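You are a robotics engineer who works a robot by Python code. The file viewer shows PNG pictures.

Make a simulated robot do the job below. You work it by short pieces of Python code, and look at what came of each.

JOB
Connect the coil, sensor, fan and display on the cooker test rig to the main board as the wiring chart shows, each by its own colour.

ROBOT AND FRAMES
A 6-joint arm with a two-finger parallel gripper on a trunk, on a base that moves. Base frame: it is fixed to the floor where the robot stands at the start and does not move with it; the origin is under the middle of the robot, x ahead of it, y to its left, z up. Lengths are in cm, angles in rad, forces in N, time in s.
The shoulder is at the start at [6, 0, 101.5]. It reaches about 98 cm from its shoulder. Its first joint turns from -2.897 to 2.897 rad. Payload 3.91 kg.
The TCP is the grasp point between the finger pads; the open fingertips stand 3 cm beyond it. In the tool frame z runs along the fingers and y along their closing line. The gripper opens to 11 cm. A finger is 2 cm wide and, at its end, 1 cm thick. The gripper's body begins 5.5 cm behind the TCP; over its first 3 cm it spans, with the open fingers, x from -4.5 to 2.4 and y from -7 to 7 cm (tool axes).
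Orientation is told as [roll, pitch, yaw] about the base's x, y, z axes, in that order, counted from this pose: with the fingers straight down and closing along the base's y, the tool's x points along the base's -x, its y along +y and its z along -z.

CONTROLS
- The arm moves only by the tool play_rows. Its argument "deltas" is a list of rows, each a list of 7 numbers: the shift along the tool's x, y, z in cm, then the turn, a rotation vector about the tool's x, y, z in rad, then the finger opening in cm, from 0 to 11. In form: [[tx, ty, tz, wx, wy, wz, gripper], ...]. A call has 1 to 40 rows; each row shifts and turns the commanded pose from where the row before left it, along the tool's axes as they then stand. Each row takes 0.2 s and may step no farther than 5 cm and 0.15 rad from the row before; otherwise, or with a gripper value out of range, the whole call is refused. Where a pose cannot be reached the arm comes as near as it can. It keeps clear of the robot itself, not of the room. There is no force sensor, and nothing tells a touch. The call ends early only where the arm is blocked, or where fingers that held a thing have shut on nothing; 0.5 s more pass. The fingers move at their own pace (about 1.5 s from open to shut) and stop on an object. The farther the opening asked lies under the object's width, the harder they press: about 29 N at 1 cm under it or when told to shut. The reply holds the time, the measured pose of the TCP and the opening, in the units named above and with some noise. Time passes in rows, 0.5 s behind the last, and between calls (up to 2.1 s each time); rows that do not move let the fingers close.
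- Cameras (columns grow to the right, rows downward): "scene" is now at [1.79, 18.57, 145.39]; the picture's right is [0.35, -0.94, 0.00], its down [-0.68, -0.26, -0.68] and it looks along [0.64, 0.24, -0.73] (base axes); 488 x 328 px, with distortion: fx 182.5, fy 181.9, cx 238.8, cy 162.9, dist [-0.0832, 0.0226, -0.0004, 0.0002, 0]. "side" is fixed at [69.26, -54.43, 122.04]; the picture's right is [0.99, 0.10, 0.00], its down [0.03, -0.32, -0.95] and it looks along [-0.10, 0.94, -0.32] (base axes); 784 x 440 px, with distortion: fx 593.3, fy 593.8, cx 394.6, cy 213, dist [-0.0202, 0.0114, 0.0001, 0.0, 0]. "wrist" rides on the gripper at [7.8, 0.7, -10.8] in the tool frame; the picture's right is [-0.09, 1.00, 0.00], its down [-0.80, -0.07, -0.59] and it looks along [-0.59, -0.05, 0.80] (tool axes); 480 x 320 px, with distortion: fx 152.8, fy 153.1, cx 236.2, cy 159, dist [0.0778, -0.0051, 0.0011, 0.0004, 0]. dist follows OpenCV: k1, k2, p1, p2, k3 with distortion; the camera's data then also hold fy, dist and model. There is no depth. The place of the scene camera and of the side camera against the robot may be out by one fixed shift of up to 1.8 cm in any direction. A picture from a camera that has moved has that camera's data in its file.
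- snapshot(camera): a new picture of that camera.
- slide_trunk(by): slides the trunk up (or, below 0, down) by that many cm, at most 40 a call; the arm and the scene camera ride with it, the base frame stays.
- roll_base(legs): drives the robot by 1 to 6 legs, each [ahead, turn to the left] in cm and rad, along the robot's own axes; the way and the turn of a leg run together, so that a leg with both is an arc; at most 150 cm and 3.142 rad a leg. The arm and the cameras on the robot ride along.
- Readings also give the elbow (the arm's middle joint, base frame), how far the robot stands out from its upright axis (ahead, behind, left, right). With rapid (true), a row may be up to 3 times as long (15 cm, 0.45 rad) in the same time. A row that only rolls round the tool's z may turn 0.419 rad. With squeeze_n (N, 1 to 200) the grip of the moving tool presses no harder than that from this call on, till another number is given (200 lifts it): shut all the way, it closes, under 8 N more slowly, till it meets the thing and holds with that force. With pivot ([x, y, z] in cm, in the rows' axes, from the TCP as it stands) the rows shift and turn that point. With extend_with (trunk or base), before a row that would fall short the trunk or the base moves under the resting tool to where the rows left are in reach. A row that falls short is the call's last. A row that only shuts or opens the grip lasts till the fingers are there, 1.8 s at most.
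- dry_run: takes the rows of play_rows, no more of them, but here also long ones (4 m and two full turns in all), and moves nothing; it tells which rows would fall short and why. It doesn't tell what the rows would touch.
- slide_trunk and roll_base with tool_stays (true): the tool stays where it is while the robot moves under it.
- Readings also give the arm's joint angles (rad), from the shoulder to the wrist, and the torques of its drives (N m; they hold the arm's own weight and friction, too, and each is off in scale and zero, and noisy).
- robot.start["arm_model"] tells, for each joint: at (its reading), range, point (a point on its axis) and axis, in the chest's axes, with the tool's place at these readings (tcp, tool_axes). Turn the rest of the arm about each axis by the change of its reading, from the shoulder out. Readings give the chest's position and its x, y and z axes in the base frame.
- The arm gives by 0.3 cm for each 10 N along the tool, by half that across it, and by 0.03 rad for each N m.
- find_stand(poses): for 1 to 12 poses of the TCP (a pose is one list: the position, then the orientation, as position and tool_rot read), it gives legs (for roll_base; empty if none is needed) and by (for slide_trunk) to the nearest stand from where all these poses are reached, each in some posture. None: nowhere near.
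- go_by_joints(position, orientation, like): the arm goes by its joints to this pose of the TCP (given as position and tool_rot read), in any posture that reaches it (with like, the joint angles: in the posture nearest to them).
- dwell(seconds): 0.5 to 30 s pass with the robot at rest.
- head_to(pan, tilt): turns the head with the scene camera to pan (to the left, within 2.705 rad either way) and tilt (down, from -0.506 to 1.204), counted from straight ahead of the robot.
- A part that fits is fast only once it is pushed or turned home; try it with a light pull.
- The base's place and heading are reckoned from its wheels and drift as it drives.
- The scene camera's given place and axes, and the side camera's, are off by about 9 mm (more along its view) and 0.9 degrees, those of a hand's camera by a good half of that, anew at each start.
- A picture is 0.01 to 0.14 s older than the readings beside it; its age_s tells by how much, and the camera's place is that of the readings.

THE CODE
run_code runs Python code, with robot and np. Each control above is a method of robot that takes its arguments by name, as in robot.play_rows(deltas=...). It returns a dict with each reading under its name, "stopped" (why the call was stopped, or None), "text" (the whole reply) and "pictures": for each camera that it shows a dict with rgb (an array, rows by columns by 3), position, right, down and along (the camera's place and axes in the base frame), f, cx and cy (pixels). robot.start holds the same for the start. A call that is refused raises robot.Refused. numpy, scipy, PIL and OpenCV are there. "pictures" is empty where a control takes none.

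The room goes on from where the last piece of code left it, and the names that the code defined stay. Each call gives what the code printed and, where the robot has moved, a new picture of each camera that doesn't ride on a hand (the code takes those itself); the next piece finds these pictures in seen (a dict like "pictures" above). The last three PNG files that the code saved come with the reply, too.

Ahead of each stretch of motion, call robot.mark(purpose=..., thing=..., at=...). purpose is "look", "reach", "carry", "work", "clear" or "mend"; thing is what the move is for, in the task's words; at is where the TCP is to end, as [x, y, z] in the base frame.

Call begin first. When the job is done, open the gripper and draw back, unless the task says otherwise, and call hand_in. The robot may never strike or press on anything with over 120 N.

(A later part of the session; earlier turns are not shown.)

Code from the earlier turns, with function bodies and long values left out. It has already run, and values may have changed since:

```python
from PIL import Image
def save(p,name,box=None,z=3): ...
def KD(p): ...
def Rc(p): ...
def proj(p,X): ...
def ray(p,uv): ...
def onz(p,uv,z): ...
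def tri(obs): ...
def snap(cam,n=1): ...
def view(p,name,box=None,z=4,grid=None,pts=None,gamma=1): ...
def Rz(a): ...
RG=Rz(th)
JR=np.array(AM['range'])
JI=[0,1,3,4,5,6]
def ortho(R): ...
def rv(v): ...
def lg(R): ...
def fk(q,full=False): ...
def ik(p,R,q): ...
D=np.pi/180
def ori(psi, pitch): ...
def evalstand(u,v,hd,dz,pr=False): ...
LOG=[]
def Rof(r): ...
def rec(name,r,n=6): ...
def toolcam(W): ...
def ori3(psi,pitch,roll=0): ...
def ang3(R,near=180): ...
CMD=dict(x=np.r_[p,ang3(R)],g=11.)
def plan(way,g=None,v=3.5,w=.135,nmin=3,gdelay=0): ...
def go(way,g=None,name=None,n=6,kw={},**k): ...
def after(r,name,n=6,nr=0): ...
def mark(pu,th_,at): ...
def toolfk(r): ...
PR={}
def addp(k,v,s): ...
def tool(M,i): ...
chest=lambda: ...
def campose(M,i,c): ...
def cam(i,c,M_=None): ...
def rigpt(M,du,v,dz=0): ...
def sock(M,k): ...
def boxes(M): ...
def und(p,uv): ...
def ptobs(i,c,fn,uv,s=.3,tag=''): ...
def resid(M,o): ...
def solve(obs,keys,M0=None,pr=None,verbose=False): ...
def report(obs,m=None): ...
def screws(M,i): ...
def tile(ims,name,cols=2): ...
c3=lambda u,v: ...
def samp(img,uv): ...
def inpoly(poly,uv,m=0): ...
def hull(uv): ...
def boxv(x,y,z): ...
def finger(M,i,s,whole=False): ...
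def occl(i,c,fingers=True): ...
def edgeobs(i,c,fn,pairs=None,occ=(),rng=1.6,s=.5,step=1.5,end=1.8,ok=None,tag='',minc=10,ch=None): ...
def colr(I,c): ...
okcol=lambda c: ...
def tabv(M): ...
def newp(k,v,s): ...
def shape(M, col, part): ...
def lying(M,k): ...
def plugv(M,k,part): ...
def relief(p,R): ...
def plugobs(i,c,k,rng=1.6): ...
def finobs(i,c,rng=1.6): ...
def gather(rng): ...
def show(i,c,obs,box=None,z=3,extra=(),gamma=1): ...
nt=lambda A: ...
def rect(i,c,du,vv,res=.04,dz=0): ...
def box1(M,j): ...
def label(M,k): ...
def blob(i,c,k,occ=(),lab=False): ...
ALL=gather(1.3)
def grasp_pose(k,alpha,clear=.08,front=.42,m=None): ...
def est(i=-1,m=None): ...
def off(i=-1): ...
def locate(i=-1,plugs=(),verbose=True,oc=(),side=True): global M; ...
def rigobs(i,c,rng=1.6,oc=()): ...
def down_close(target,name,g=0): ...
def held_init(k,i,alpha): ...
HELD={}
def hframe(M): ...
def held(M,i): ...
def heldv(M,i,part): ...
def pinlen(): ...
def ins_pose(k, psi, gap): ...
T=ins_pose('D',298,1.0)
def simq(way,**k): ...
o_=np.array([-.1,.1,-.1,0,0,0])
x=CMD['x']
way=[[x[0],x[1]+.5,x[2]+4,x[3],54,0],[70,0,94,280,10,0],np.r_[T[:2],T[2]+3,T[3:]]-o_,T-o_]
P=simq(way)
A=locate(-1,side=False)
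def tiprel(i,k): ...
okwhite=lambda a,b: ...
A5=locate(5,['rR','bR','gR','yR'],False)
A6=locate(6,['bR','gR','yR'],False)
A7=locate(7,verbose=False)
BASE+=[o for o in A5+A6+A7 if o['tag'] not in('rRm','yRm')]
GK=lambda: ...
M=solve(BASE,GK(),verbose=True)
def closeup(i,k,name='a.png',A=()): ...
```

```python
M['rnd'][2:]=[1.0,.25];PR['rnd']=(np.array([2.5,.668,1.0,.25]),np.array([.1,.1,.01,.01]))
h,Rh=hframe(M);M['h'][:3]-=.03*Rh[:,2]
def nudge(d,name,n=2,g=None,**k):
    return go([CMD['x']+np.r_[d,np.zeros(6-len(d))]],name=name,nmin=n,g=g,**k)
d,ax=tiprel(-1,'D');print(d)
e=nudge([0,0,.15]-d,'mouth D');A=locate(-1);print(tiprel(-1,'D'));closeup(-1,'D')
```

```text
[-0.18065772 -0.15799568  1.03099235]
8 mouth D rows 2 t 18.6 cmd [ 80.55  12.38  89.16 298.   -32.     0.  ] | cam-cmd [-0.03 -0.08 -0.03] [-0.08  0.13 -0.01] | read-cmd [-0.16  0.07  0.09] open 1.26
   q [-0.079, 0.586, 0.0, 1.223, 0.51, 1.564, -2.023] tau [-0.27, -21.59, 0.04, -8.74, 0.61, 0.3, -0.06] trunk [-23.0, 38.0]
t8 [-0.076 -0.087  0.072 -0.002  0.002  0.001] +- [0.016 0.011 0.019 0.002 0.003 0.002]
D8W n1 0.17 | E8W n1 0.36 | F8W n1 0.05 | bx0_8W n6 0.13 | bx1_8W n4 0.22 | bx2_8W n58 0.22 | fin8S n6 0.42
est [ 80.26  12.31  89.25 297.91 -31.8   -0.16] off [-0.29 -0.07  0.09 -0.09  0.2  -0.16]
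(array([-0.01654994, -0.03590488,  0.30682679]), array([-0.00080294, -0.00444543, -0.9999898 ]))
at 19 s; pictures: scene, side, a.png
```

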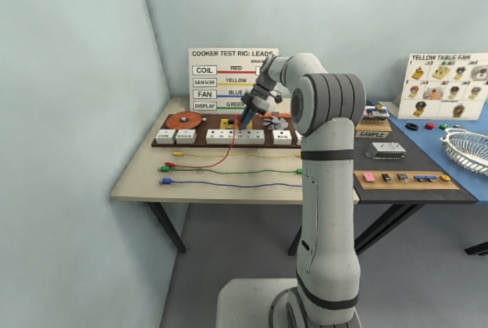

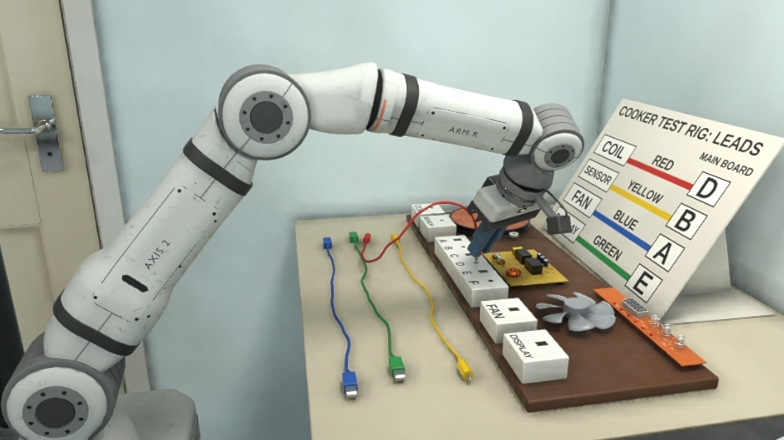

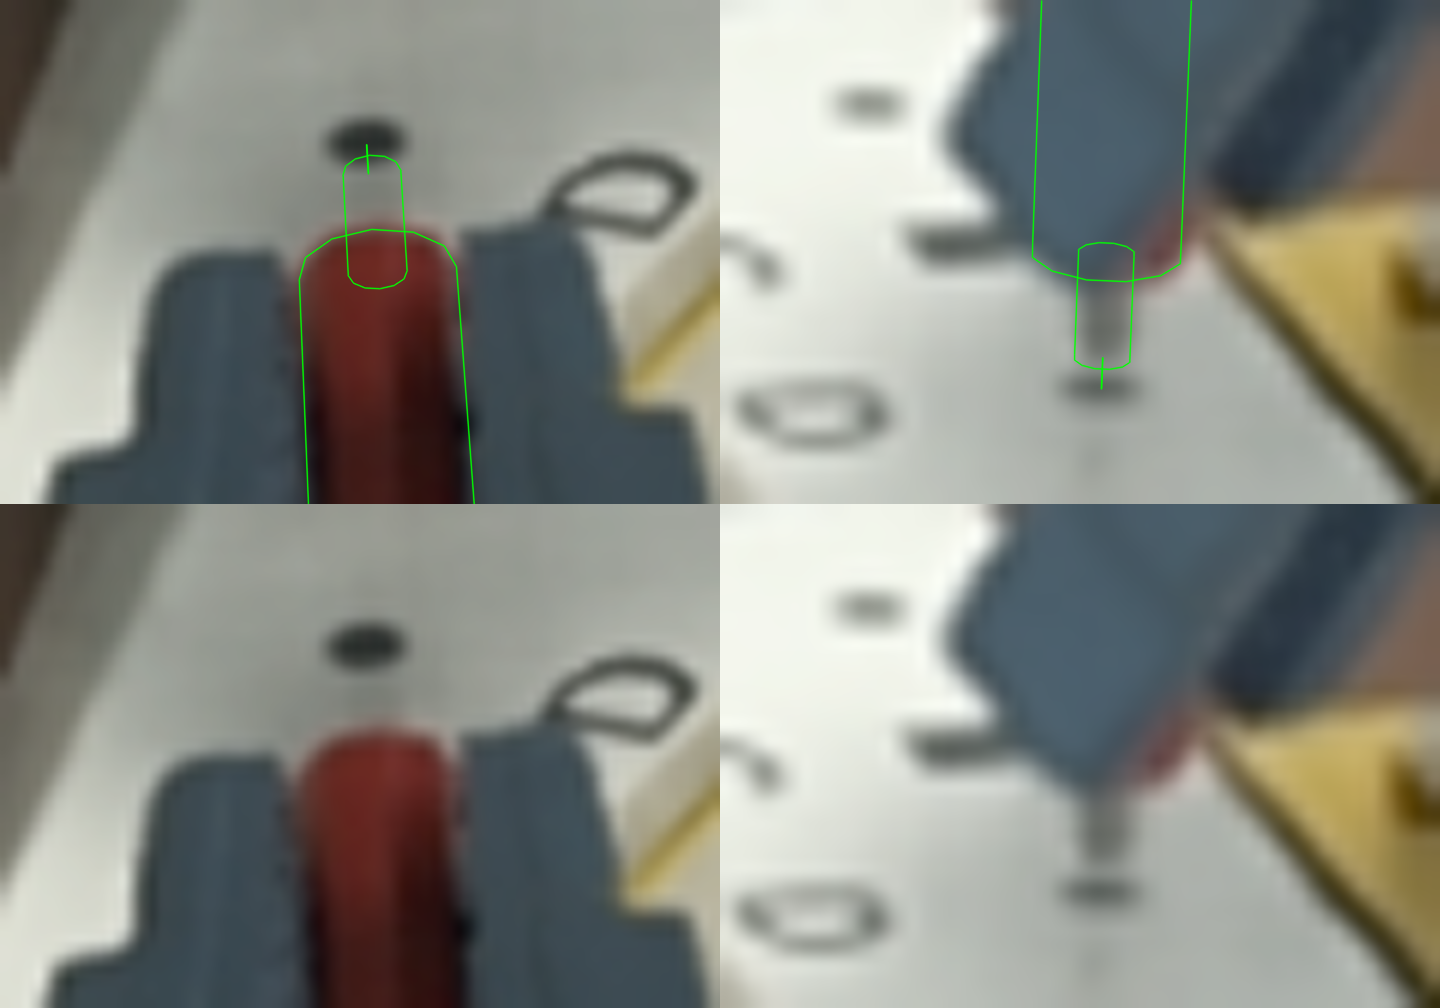

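```python
def force(i,j):
    a,B,pts,axs=fk(LOG[i]['r']['joint angles'],True);c,Cx=chest();h,_=hframe(M);a=a+B@h
    J=np.cross(axs,(a-pts)/100);dt=(np.array(LOG[i]['r']['joint torques'])-LOG[j]['r']['joint torques'])[JI];w=np.array([1,1,1,3,3,3.])
    return (RG.T@Cx@-np.linalg.lstsq(J*w[:,None],dt*w,rcond=None)[0]).round(1)
mark('work','press red plug home in socket D',ins_pose('D',298,-pinlen()))
e=nudge([.01,.03,-1.5],'in D',n=6);A=locate(-1);print(tiprel(-1,'D'),force(-1,-2));closeup(-1,'D')
```

```text
9 in D rows 6 t 20.2 cmd [ 80.56  12.41  87.66 298.   -32.     0.  ] | cam-cmd [-0.08 -0.16  0.44] [-0.27  0.03  0.28] | read-cmd [-0.21 -0.07  0.46] open 1.26
   q [-0.079, 0.588, 0.0, 1.25, 0.513, 1.536, -2.037] tau [-1.63, -16.1, -0.03, -4.62, -0.19, 0.29, 0.01] trunk [-23.0, 38.0]
t9 [-0.052 -0.073  0.079  0.     0.001  0.002] +- [0.015 0.01  0.018 0.002 0.003 0.002]
E9W n1 0.40 | F9W n1 0.08 | bx0_9W n3 0.10 | bx1_9W n4 0.12 | bx2_9W n62 0.13 | fin9S n3 0.56 | fin9S n10 0.55
est [ 80.24  12.37  88.15 297.84 -31.92   0.11] off [-0.32 -0.04  0.49 -0.16  0.08  0.11]
(array([-0.02001892,  0.04152176, -0.78609425]), array([ 0.00240183, -0.00026955, -0.99999708])) [ 2.6 -1.7 10. ]
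at 20 s; pictures: scene, side, a.png
```

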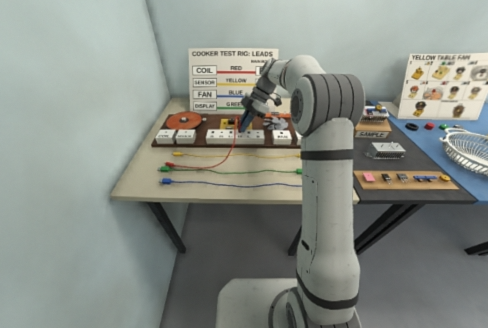

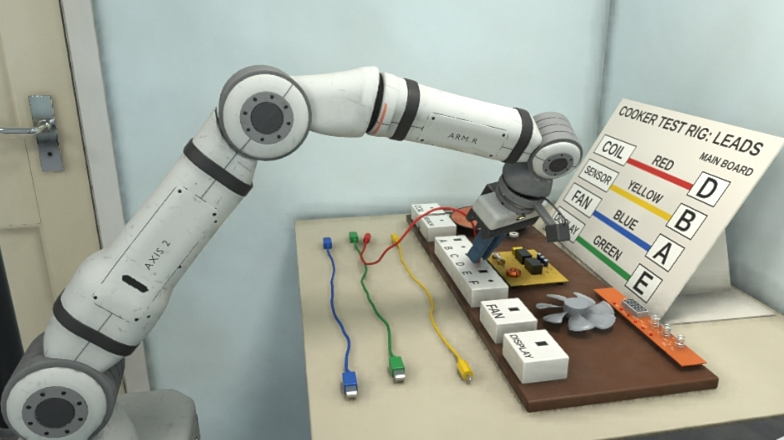

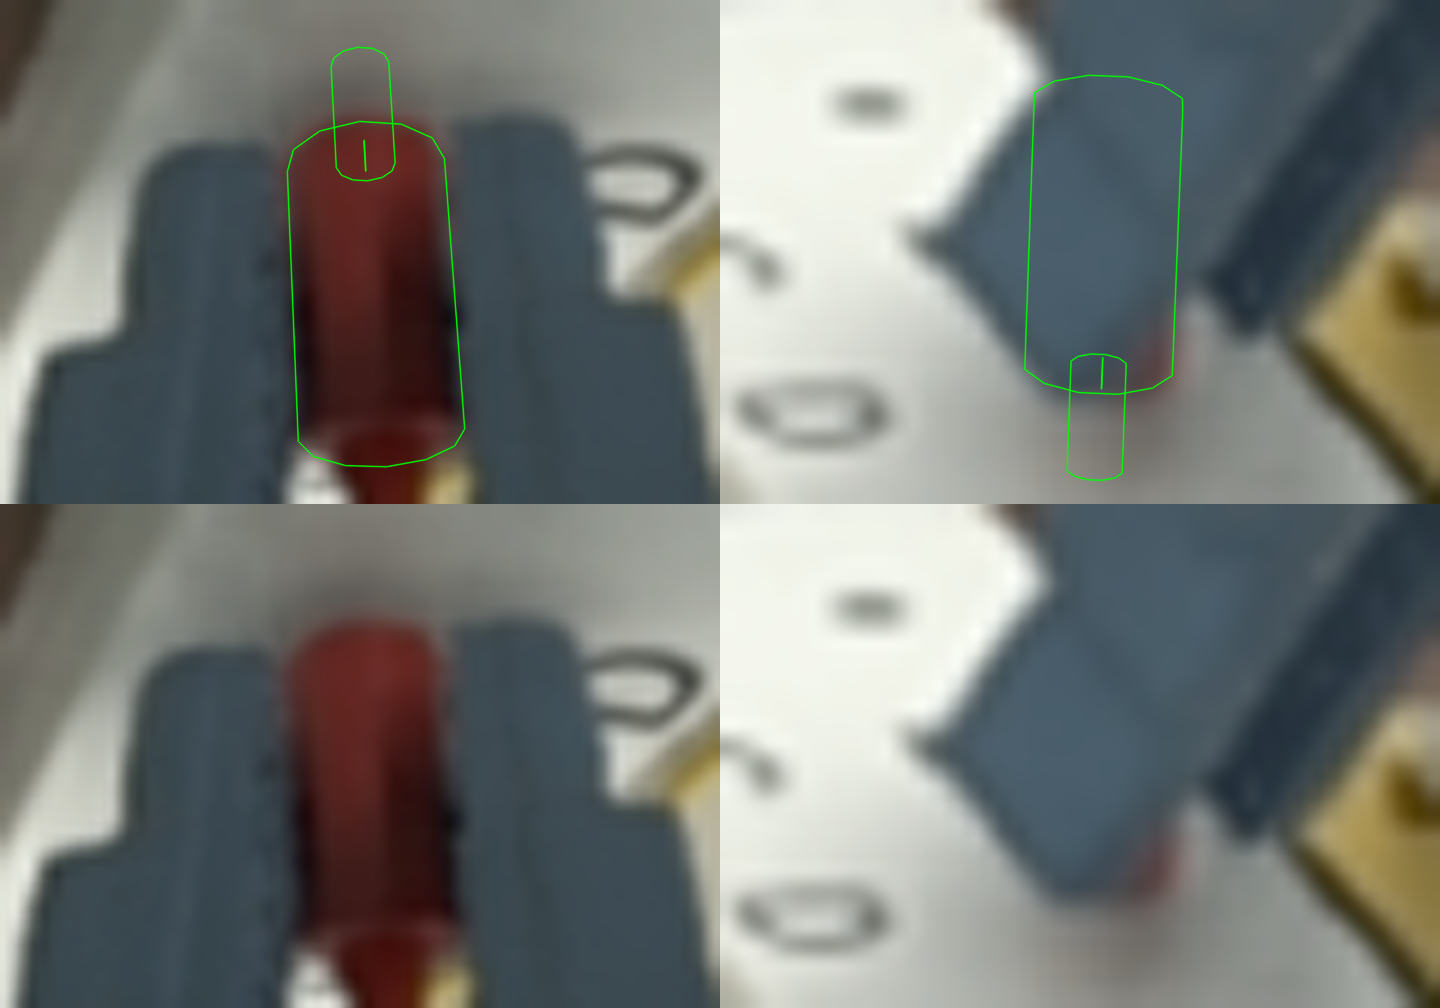

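```python
e=nudge([0,0,-.5],'press D',n=3);A=locate(-1);print(tiprel(-1,'D'),force(-1,8));closeup(-1,'D')
```

```text
10 press D rows 3 t 21.0 cmd [ 80.56  12.41  87.16 298.   -32.     0.  ] | cam-cmd [-0.15 -0.23  0.79] [-0.23 -0.29  0.32] | read-cmd [-0.19 -0.09  0.73] open 1.26
   q [-0.077, 0.593, 0.0, 1.25, 0.518, 1.536, -2.042] tau [-2.73, -11.19, 0.04, -3.32, -0.55, -0.51, 0.02] trunk [-23.0, 38.0]
t10 [-0.111 -0.065  0.072 -0.001  0.001  0.002] +- [0.016 0.01  0.017 0.002 0.003 0.002]
E10W n1 0.42 | F10W n1 0.10 | bx0_10W n3 0.40 | bx1_10W n6 0.15 | bx2_10W n54 0.15 | fin10S n4 0.39 | fin10S n10 0.52
est [ 80.26  12.36  87.91 297.88 -32.23   0.08] off [-0.31 -0.06  0.74 -0.12 -0.23  0.08]
(array([-0.02025777,  0.04888868, -1.02389603]), array([-0.00061791,  0.00420851, -0.99999095])) [ 1.  -4.1 17.7]
at 21 s; pictures: scene, side, a.png
```

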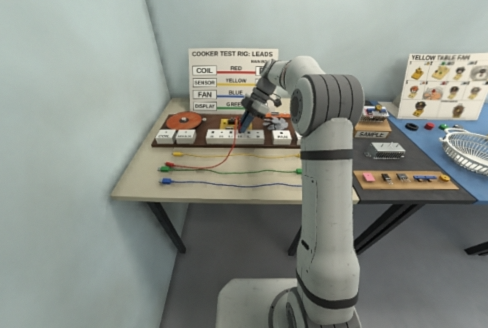

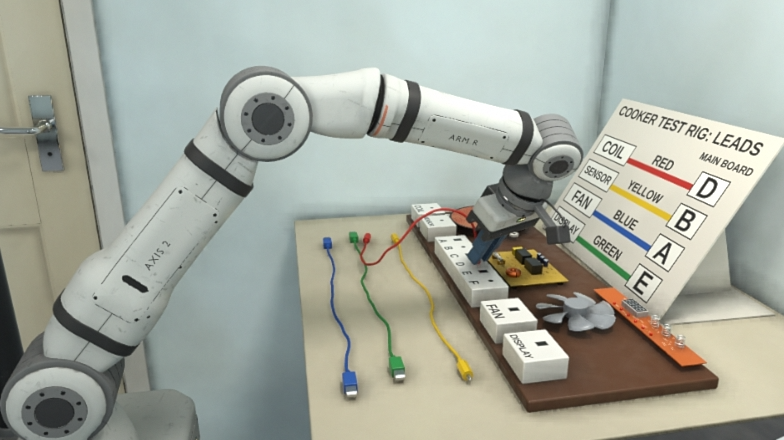

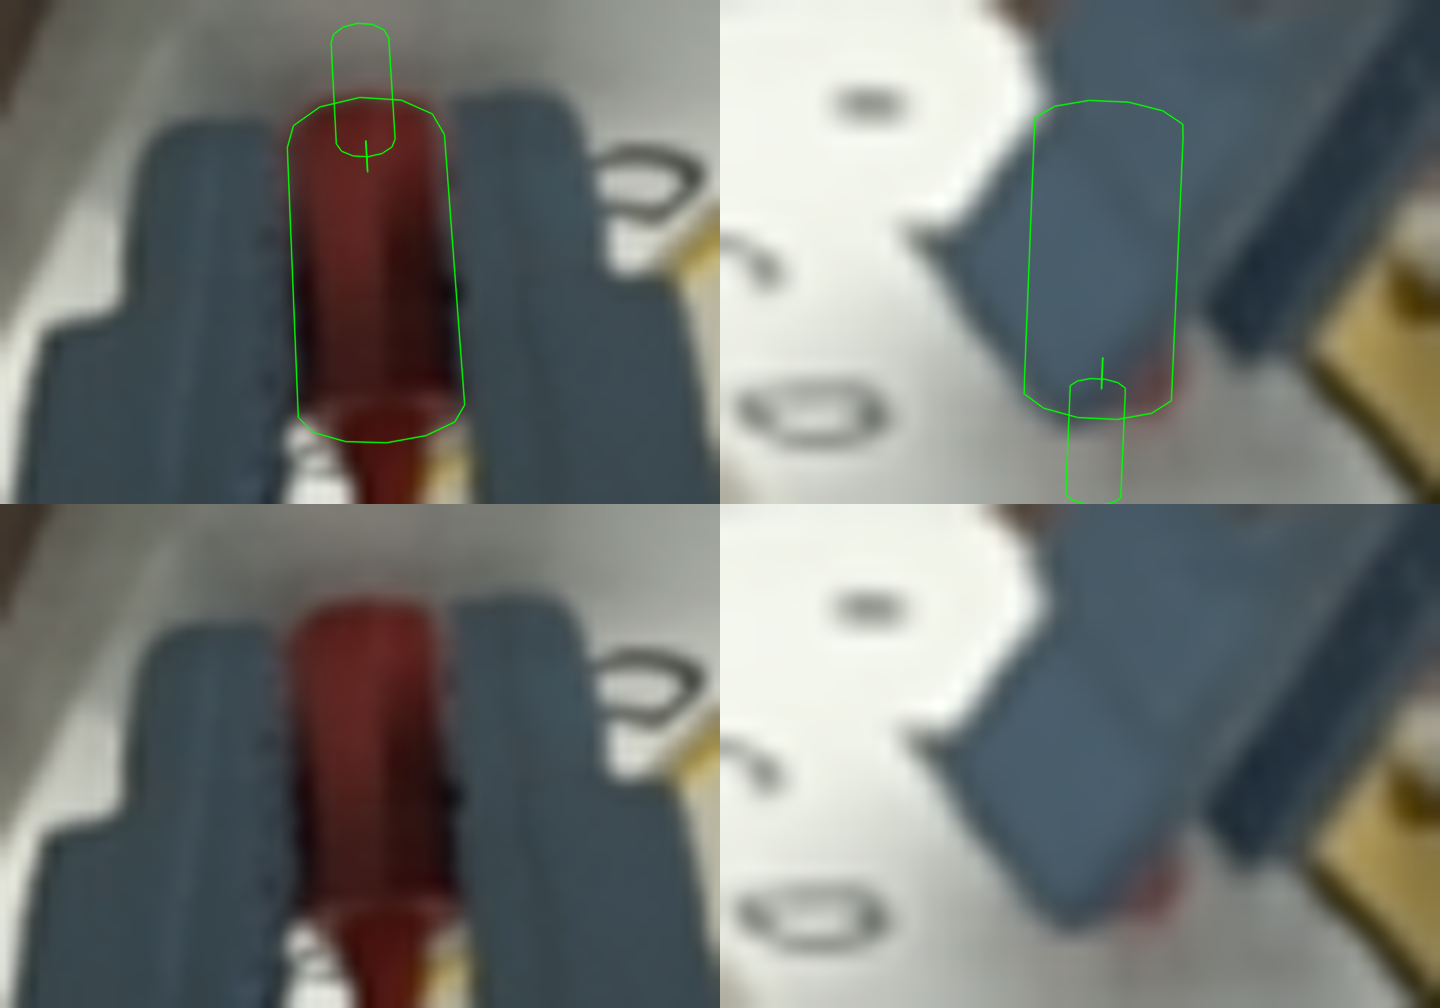

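```python
mark('work','light pull on red plug in socket D',est())
e=nudge([0,-.02,.95],'pull D',n=3);A=locate(-1);print(tiprel(-1,'D'),force(-1,8),force(-1,7));closeup(-1,'D')
view(e['S'],'b.png',(310,190,490,290),8,10);view(e['C'],'c.png',(145,95,285,195),9,10)
```

```text
11 pull D rows 3 t 21.8 cmd [ 80.56  12.39  88.11 298.   -32.     0.  ] | cam-cmd [-0.07 -0.17 -0.27] [-0.22  0.16 -0.16] | read-cmd [-0.18 -0.03 -0.21] open 1.26
   q [-0.08, 0.592, 0.0, 1.244, 0.51, 1.541, -2.035] tau [0.03, -22.1, 0.08, -9.31, 0.71, 0.19, -0.07] trunk [-23.0, 38.0]
t11 [-0.068 -0.079 -0.101  0.001  0.002  0.002] +- [0.016 0.01  0.017 0.002 0.003 0.002]
E11W n1 0.45 | F11W n1 0.11 | bx1_11W n5 0.18 | bx2_11W n54 0.20 | fin11S n4 0.47 | fin11S n10 0.52
est [ 80.28  12.37  87.93 297.98 -31.91  -0.12] off [-0.28 -0.02 -0.18 -0.02  0.09 -0.12]
(array([-0.00220019,  0.03517247, -1.00775335]), array([-0.00114993, -0.00245624, -0.99999632])) [-0.8  0.2 -1. ] [-0.7 -0.1 -1.2]
at 22 s; pictures: scene, side, a.png, b.png, c.png
```

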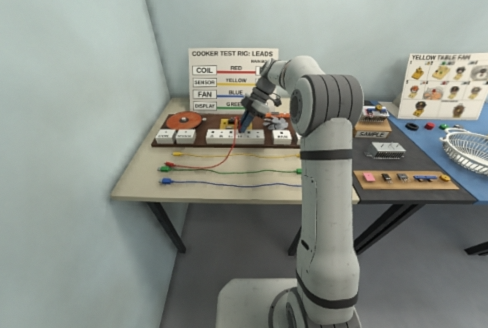

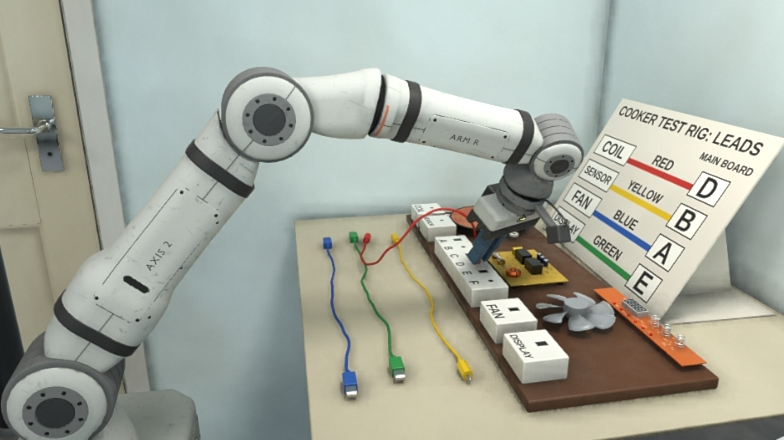

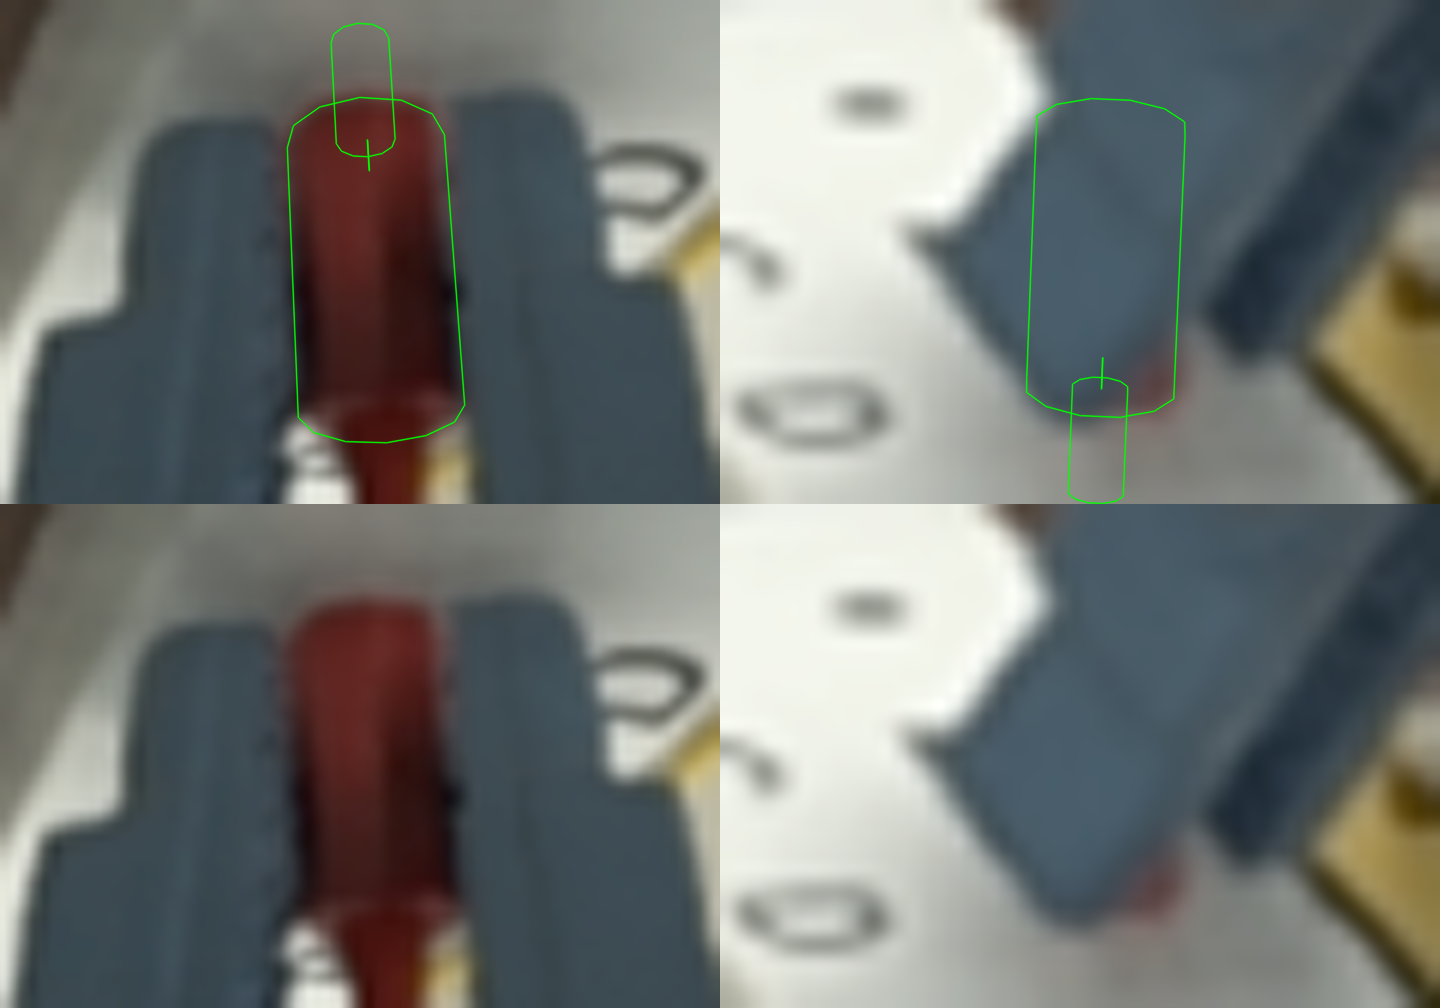

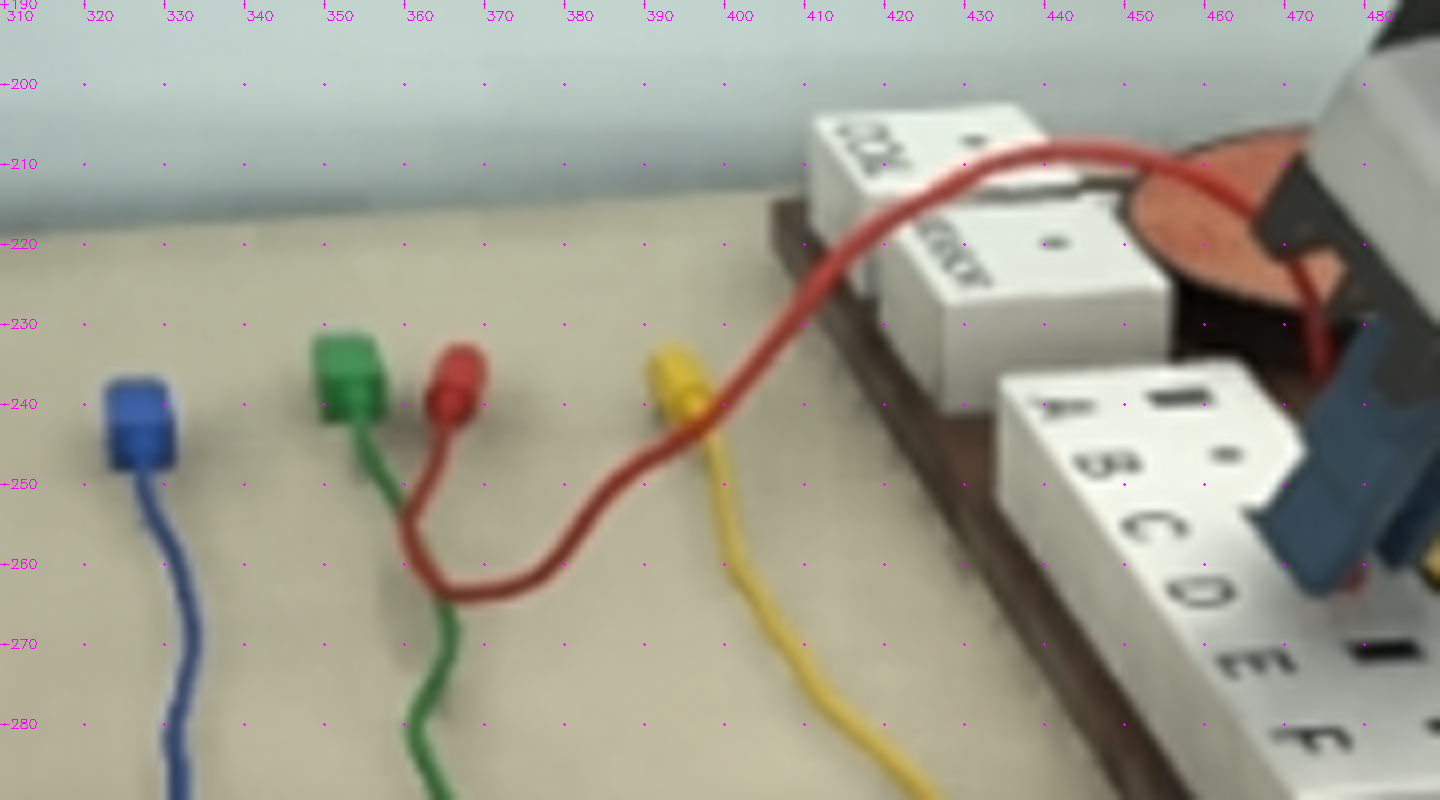

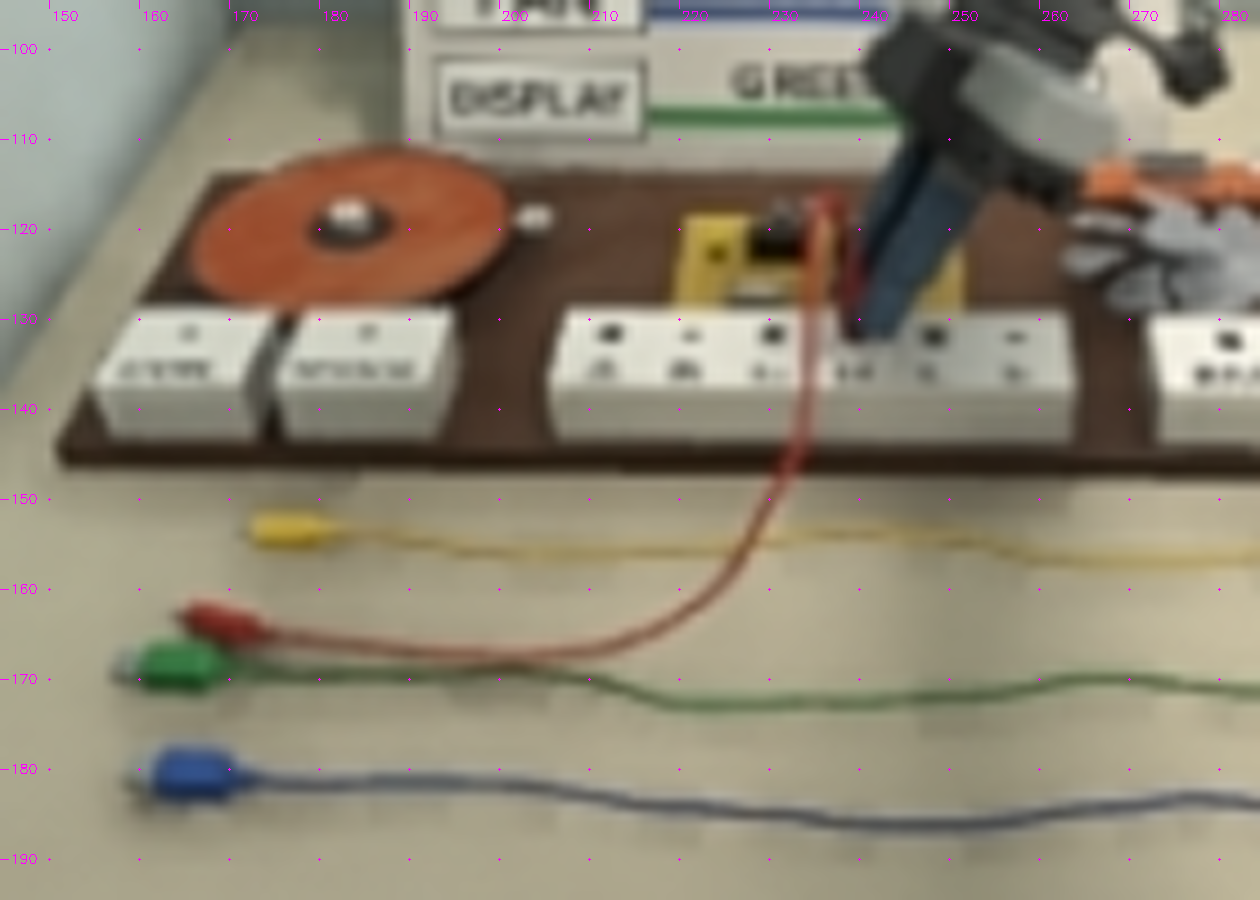

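```python
e=nudge([0,0,.13],'pull D2',n=1);A=locate(-1);print(tiprel(-1,'D'),force(-1,8),force(-1,7))
SC=[ptobs(11,'C',lambda M,k=k:sock(M,k),uv,.3,k) for k,uv in dict(coil=(165.5,131.6),sensor=(185.4,131.6),A=(212.4,131.6),B=(221.2,131.7),C=(230.3,131.7),E=(248.3,132),F=(257.4,132),fan=(281.2,132.4)).items()]
for k,uv in dict(yL=(175.8,153.4),gL=(164.4,168.6),bL=(165.8,180.6)).items(): SC.append(ptobs(11,'C',lambda M,k=k:plugv(M,k,0).mean(0),uv,.5,k))
M=solve(SC,['scene'])
for it in range(2):
    SC2=SC[:8]+sum([plugobs(2,'C',k) for k in ('bR','gR','rR','yR')]+[plugobs(4,'C',k) for k in ('bL','gL','rL','yL')],[])+finobs(2,'C')+finobs(11,'C');M=solve(SC2,['scene'],verbose=True)
report(SC2)
def cmask(q,col):
    I=q['rgbf'];r,g,b=I[...,0],I[...,1],I[...,2]
    return {'r':(r-g>18)&(g-b<.55*(r-g)+14),'y':(g-b>48)&(r>=g),'g':(g-r>8)&(g-b>12),'b':(b-r>6)&(b-g>2)}[col]
def carve(i,col,ref={'S':0,'C':4}):
    i%=len(LOG);G=np.mgrid[55:95:.3,-20:50:.3,80:104:.3].reshape(3,-1).T
    for c in 'SC':
        q=cam(i,c);m=cmask(q,col)&(np.abs(q['rgbf']/q['rgbf'].mean()-LOG[ref[c]][c]['rgbf']/LOG[ref[c]][c]['rgbf'].mean()).max(2)>.12)
        Xc=(G-q['position'])@Rc(q);n=Xc[:,:2]/Xc[:,2:];r2=(n*n).sum(1)[:,None];uv=np.round(n*(1+q['dist'][0]*r2+q['dist'][1]*r2*r2)*[q['f'],q['fy']]+[q['cx'],q['cy']]).astype(int)
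        k=(uv[:,0]>=0)&(uv[:,0]<m.shape[1])&(uv[:,1]>=0)&(uv[:,1]<m.shape[0]);G=G[k][m[uv[k,1],uv[k,0]]]
    return G
G_=carve(11,'r')
for u in np.arange(61,81,1.5):
    s=G_[abs(G_[:,0]-u)<.4]
    if len(s): print(u,len(s),s.min(0).round(1),s.max(0).round(1))
X,_=tri([(cam(11,'S'),(366.4,237.7)),(cam(11,'C'),(169,163.6))]);print(X,_)
```

```text
12 pull D2 rows 1 t 22.2 cmd [ 80.56  12.39  88.24 298.   -32.     0.  ] | cam-cmd [-0.09 -0.11 -0.3 ] [-0.04  0.14 -0.19] | read-cmd [-0.18 -0.02 -0.33] open 1.26
   q [-0.08, 0.592, 0.0, 1.246, 0.508, 1.541, -2.033] tau [-0.41, -25.11, -0.02, -11.65, 1.29, 0.43, 0.02] trunk [-23.0, 38.0]
t12 [-0.025 -0.029 -0.021  0.001  0.001  0.003] +- [0.016 0.01  0.017 0.002 0.003 0.002]
E12W n1 0.40 | F12W n1 0.10 | bx1_12W n5 0.31 | bx2_12W n53 0.21 | fin12S n5 0.47 | fin12S n10 0.50
est [ 80.27  12.38  87.93 297.96 -31.85  -0.27] off [-0.29 -0.01 -0.31 -0.04  0.15 -0.27]
(array([-0.01539674,  0.0351732 , -1.01326274]), array([-0.00293601, -0.0045804 , -0.9999852 ])) [-1.2 -0.1 -6.5] [-1.1 -0.4 -6.7]
scene [ 0.372  0.915  0.579  0.005 -0.004 -0.009] +- [0.131 0.129 0.173 0.003 0.002 0.001]
scene [ 0.438  0.927  0.658  0.004 -0.004 -0.008] +- [0.145 0.126 0.189 0.003 0.002 0.001]
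coil11C n1 0.15 | sensor11C n1 0.11 | A11C n1 0.06 | B11C n1 0.13 | C11C n1 0.08 | E11C n1 0.03 | F11C n1 0.08 | fan11C n1 0.11 | bR2C n8 0.14 | gR2C n8 0.18 | rR2C n9 0.18 | yR2C n7 0.22 | bL4C n8 0.17 | gL4C n8 0.09 | rL4C n9 0.15 | yL4C n6 0.13 | fin2C n6 0.30 | fin2C n6 0.27 | fin11C n3 0.29
61.0 2 [61.3 19.3 84.5] [61.3 19.3 84.8]
62.5 326 [ 62.2 -19.7  80.9] [ 62.8  30.1 103.7]
64.0 289 [63.7 -2.  80. ] [64.3 38.8 95.3]
65.5 159 [65.2 -1.7 80. ] [65.8 40.3 96.8]
67.0 42 [66.7 -0.8 86.9] [67.3 16.9 97.7]
68.5 137 [68.2 -1.1 88.7] [68.8 15.7 98.6]
70.0 236 [69.7 -1.1 91.1] [70.3 15.7 98.6]
71.5 130 [71.2  1.  91.7] [71.8 16.  97.7]
73.0 73 [72.7  3.4 92.9] [73.3 15.7 96.8]
74.5 175 [74.2 -2.  92.9] [74.8 15.7 96.2]
76.0 113 [75.7  2.8 88.1] [76.3 31.3 95. ]
77.5 65 [77.2 -3.8 87.5] [77.8 31.6 92.6]
79.0 111 [78.7 -4.4 88.7] [79.3 16.  91.1]
80.5 14 [80.5 -5.6 83.6] [80.8 15.7 88.1]
[64.8781026  38.27718354 80.67833086] [array([ 0.1, -0.2]), array([0. , 0.1])]
at 22 s; pictures: scene, side
```

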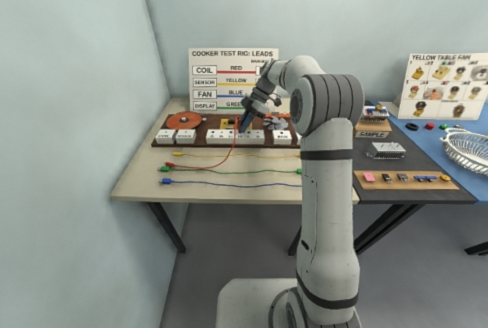

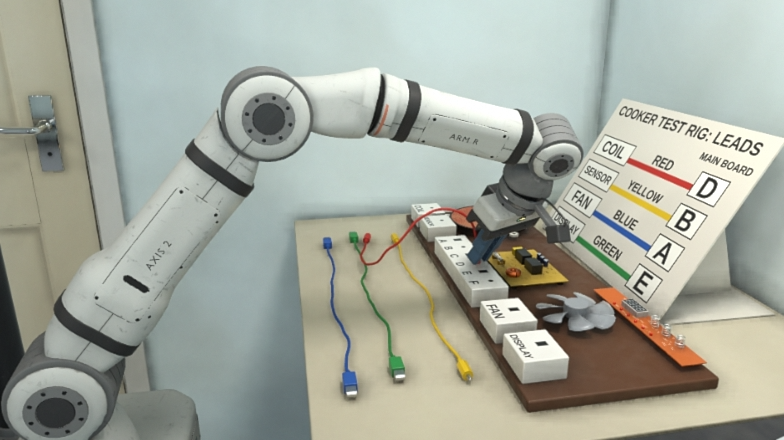

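```python
newp('rL2',[65.2,39.5,75*D],[.5,.5,.15])
def retreat(dist):
    x=CMD['x'].copy();x[:3]-=dist*ori3(*x[3:])[:,2];return x
def release(g):
    r=robot.play_rows(deltas=[[0]*6+[g]]);CMD['g']=g;print('open',r['opening'],r['stopped'])
G=grasp_pose('rL2',32);print(G.round(2))
o_=np.array([-.15,.05,-.05,0,0,0])
way=[retreat(5),[81.5,9,99.5,265,-22,0],[70,24,99,165,15,0],G-o_+[0,-.5,5.5,4,-1,0],G-o_+[0,0,2.5,0,0,0]]
P=simq(way)
```

```text
[64.3  36.12 82.47 75.   58.    0.  ]
rows 35 margin 0.24 min|q6| 0.62 max dq 0.2 max v 39.7 max u 92.6 min z 82.58 min z over rig 86.28 end q [-0.54  0.24  0.    2.08  1.63  0.62  1.04]
at 22 s; pictures: none, as the robot has not moved
```

```python
mark('clear','red plug in socket D',way[0]);release(2.4)
mark('reach','red lead, left plug',G)
e=go(way,name='pre rL')
A=locate(-1,['bL','gL','yL'])
def fitplug(k,i=-1,cams='WSC'):
    global M
    i%=len(LOG)
    for rng in (3,2,1.3):
        B=sum([plugobs(i,c,k,rng if c=='W' else 1.5) for c in cams],[]);M=solve(B,[k],verbose=rng<2)
    report(B);return B
B=fitplug('rL2')
Image.fromarray(show(len(LOG)-1,'W',A+B,(100,40,460,230),4)).save('a.png');view(e['S'],'b.png',(310,150,530,300),6)
```

```text
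open 2.36 None
13 pre rL rows 35 t 30.6 cmd [64.45 36.07 85.02 75.   58.    0.  ] | cam-cmd [-0.04 -0.13 -0.11] [-0.17 -0.12 -0.06] | read-cmd [0.   0.08 0.08] open 2.36
   q [-0.538, 0.237, 0.0, 2.086, 1.635, 0.616, 1.035] tau [-0.11, -14.02, -0.02, -8.58, 0.44, 0.48, 0.02] trunk [-23.0, 38.0]
t13 [-0.229 -0.143 -0.097 -0.001 -0.003  0.003] +- [0.018 0.02  0.03  0.002 0.002 0.001]
coil13W n1 0.53 | sensor13W n1 0.86 | bx0_13W n43 0.38 | bx1_13W n38 0.26 | bL13W n9 0.18 | bLm13W n5 1.70 | gLm13W n2 0.21 | yL13W n20 0.45 | yLm13W n5 0.55
est [64.11 35.94 84.92 74.93 57.96 -0.14] off [-0.33 -0.14 -0.1  -0.07 -0.04 -0.14]
rL2 [65.203 39.576  1.316] +- [0.021 0.027 0.015]
rL213W n30 0.24 | rL2m13W n3 0.99 | rL213S n2 0.17
at 31 s; pictures: scene, side, a.png, b.png
```

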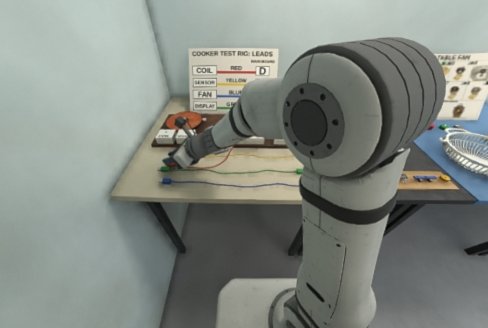

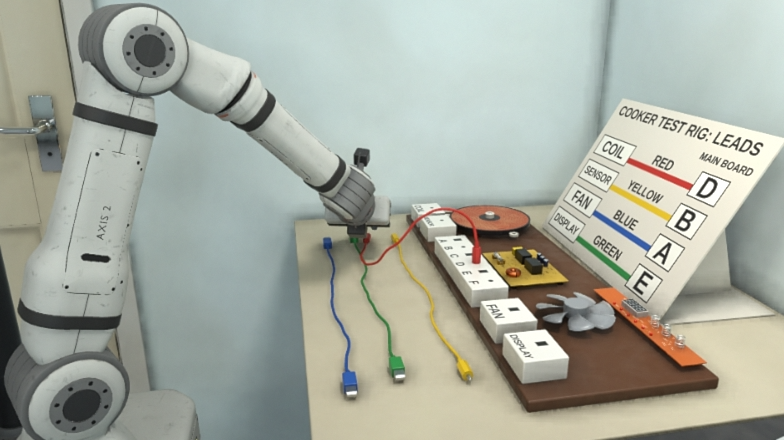

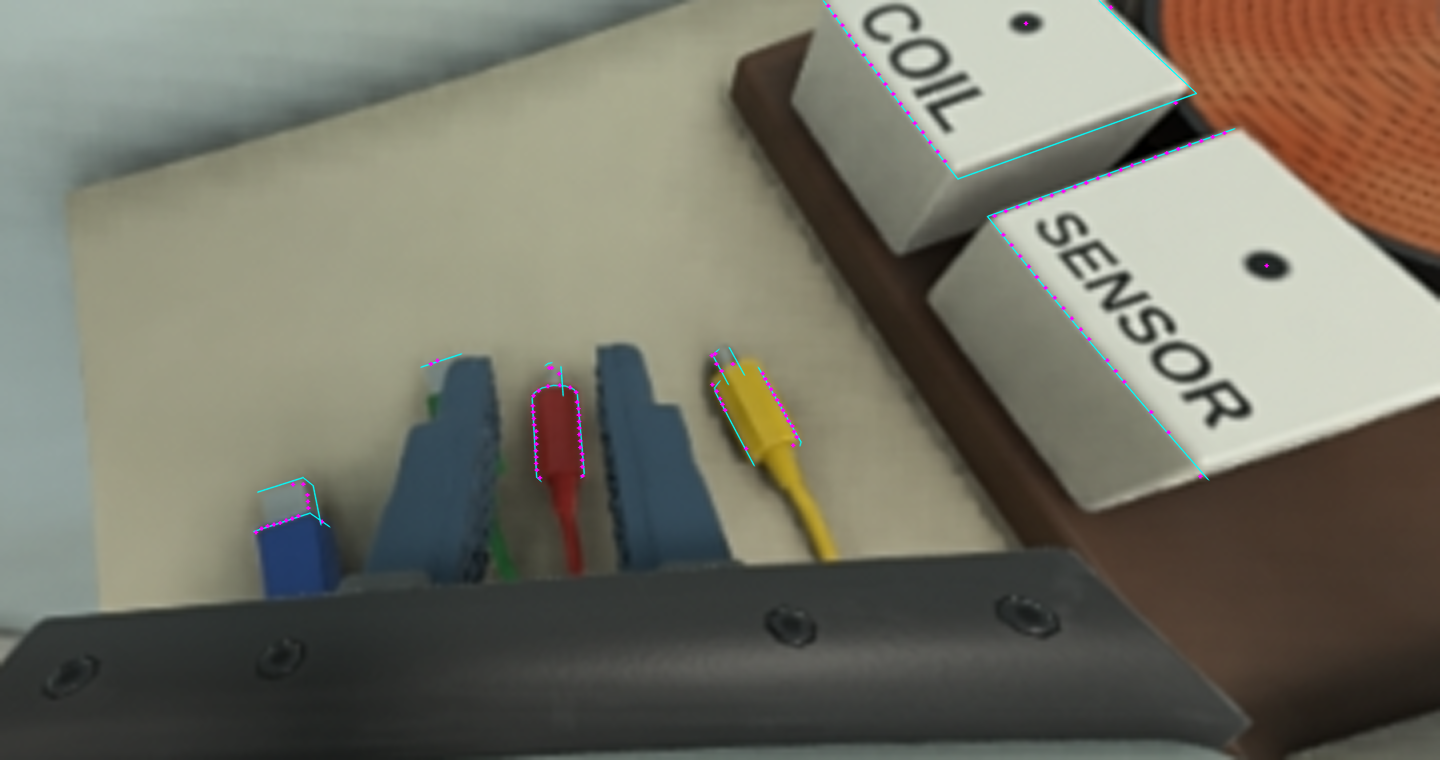

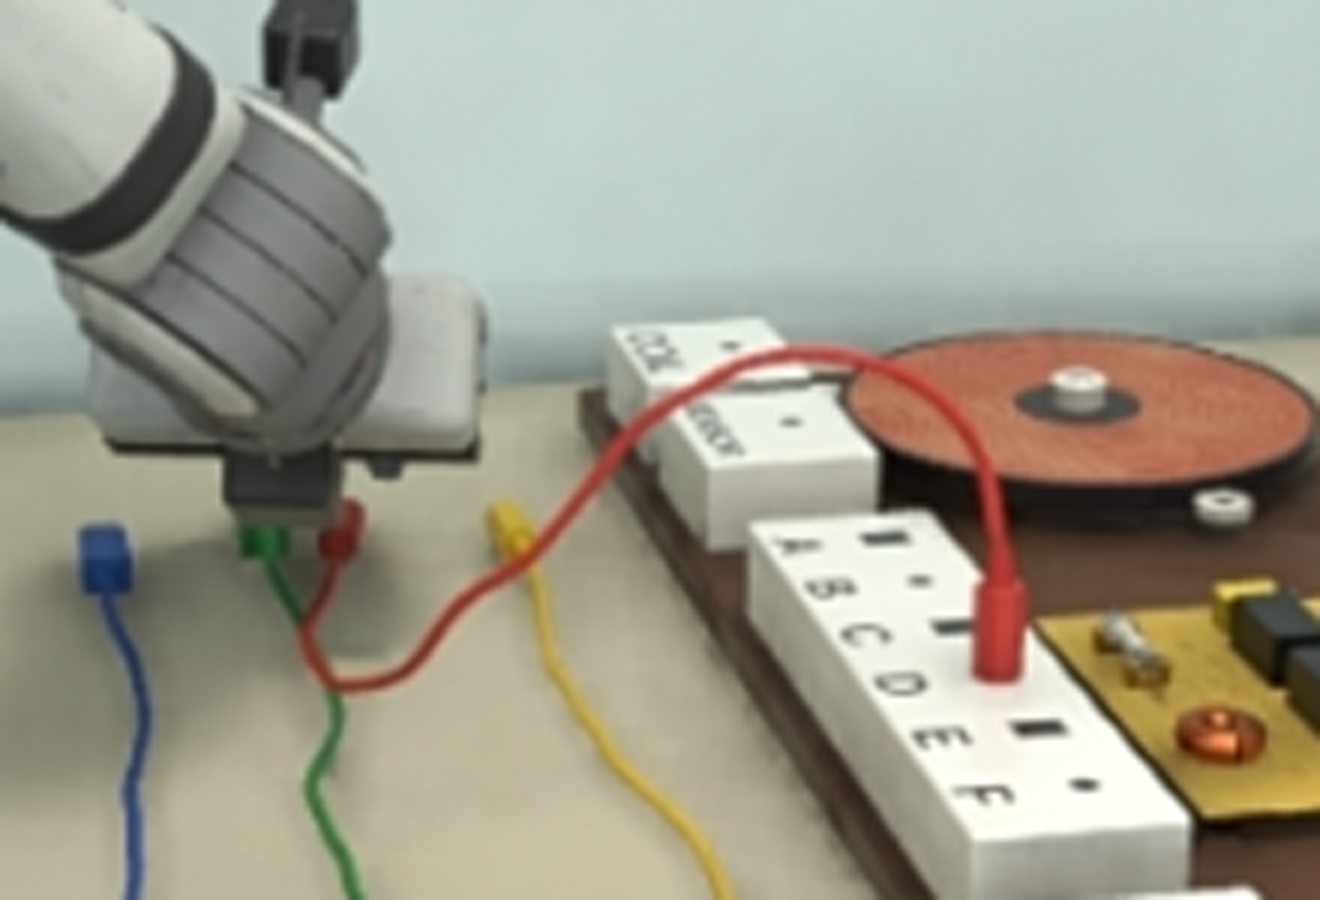

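```python
nom=lambda A:[o for o in A if not(o['tag'].endswith('m') and o['tag'][0] in 'ry')]
M['bx'][2]=3.28
A=locate(13,verbose=False)
for k in('yL','bL','rL2'): fitplug(k,13,'W')
for it in range(2):
    A=nom(rigobs(13,'W',1.5)+sum([plugobs(13,'W',k) for k in('yL','bL','gL','rL2')],[])+plugobs(12,'S','rL2')+plugobs(12,'C','rL2'))
    BASE0=BASE;BASE=BASE0+A+SC2[:-1];M=solve(BASE,GK()+['scene'],verbose=it==1)
    if it==0: BASE=BASE0
report(A);print(est(13),off(13))
G=grasp_pose('rL2',32);print(G.round(2))
Image.fromarray(show(13,'W',A,(100,40,460,230),4,[plugv(M,'gL',0)])).save('a.png')
```

```text
yL [70.354 38.443  1.582] +- [0.02  0.025 0.015]
yL13W n30 0.22 | yLm13W n4 0.40
bL [57.235 38.194  1.576] +- [0.024 0.018 0.024]
bL13W n21 0.14 | bLm13W n3 0.76
rL2 [65.261 39.586  1.313] +- [0.022 0.027 0.015]
rL213W n30 0.26 | rL2m13W n3 1.01
rig [79.469  0.013 84.547] +- [0.044 0.001 0.05 ]
sv [ 43.174  35.134  24.406  20.93   17.433  13.951  10.443   6.942  -2.306 -11.303] +- [0.068 0.058 0.053 0.054 0.054 0.044 0.043 0.043 0.047 0.055]
bx [3.598 1.992 3.32  3.279 1.9   2.264] +- [0.011 0.01  0.013 0.008 1.    0.014]
he [-0.07   0.14   0.675 -0.011  0.004  0.004] +- [0.016 0.032 0.036 0.001 0.001 0.001]
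side [ 0.793  1.793 -0.389  0.007 -0.012  0.001] +- [0.134 0.132 0.085 0.001 0.001 0.001]
scr [ 2.354  2.513  4.593 -6.42 ] +- [0.026 0.017 0.019 0.041]
tab [ 52.   -21.    79.96   0.  ] +- [3.    3.    0.052 0.02 ]
t1 [ 0.024  0.055  0.05  -0.001 -0.001 -0.001] +- [0.048 0.064 0.055 0.002 0.002 0.001]
t2 [-0.007  0.027  0.026 -0.    -0.001 -0.001] +- [0.043 0.06  0.047 0.002 0.002 0.001]
t3 [-0.05  -0.009  0.023  0.002 -0.003  0.   ] +- [0.036 0.045 0.044 0.002 0.002 0.001]
t4 [ 0.042  0.043 -0.018  0.001 -0.002 -0.003] +- [0.041 0.047 0.036 0.002 0.001 0.001]
fin [1.014 2.948 0.069 0.973] +- [0.011 0.039 0.01  0.014]
usb [2.49  1.513 1.306 1.245 1.272 0.658] +- [0.015 0.011 0.019 0.025 0.047 0.073]
rnd [2.465 0.665 1.    0.25 ] +- [0.03  0.004 0.01  0.01 ]
bR [ 56.848 -10.652  -1.581] +- [0.045 0.055 0.005]
gR [62.909 -8.333 -1.563] +- [0.042 0.051 0.008]
rR [ 66.889 -10.881  -1.545] +- [0.045 0.054 0.009]
yR [ 71.09  -10.499  -1.557] +- [0.047 0.054 0.009]
bL [57.216 38.24   1.566] +- [0.06  0.064 0.02 ]
gL [62.491 40.557  1.579] +- [0.102 0.081 0.054]
rL [65.763 38.058  1.602] +- [0.073 0.067 0.043]
yL [70.42  38.462  1.584] +- [0.061 0.062 0.016]
bev [-0.128] +- [0.007]
t5 [ 0.058 -0.032 -0.023 -0.003  0.001 -0.001] +- [0.041 0.045 0.038 0.002 0.001 0.001]
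t6 [ 0.021 -0.033 -0.094  0.     0.    -0.001] +- [0.041 0.045 0.038 0.002 0.001 0.001]
t7 [ 0.017 -0.055  0.033 -0.001  0.001  0.002] +- [0.049 0.052 0.044 0.002 0.003 0.002]
t11 [ 0.  0.  0. -0. -0. -0.] +- [0.1   0.1   0.1   0.003 0.003 0.003]
t12 [0. 0. 0. 0. 0. 0.] +- [0.1   0.1   0.1   0.003 0.003 0.003]
rL2 [65.304 39.637  1.312] +- [0.059 0.065 0.016]
t13 [-0.116 -0.101 -0.045  0.002  0.002  0.001] +- [0.054 0.066 0.044 0.002 0.002 0.002]
scene [ 0.436  0.889  0.734  0.004 -0.005 -0.007] +- [0.168 0.185 0.204 0.004 0.003 0.001]
coil13W n1 0.01 | sensor13W n1 0.41 | bx0_13W n71 0.25 | bx1_13W n92 0.27 | bx2_13W n2 0.42 | yL13W n29 0.15 | bL13W n21 0.15 | bLm13W n4 0.54 | gLm13W n2 0.17 | rL213W n30 0.19 | rL212S n4 0.07 | rL212C n7 0.48
[64.22585451 35.98018261 84.96799332 74.84641212 58.02795136  0.19190195] [-0.2198153  -0.09481116 -0.05058421 -0.15358788  0.02795136  0.19190195]
[64.41 36.26 82.48 75.15 58.    0.  ]
at 31 s; pictures: a.png
```

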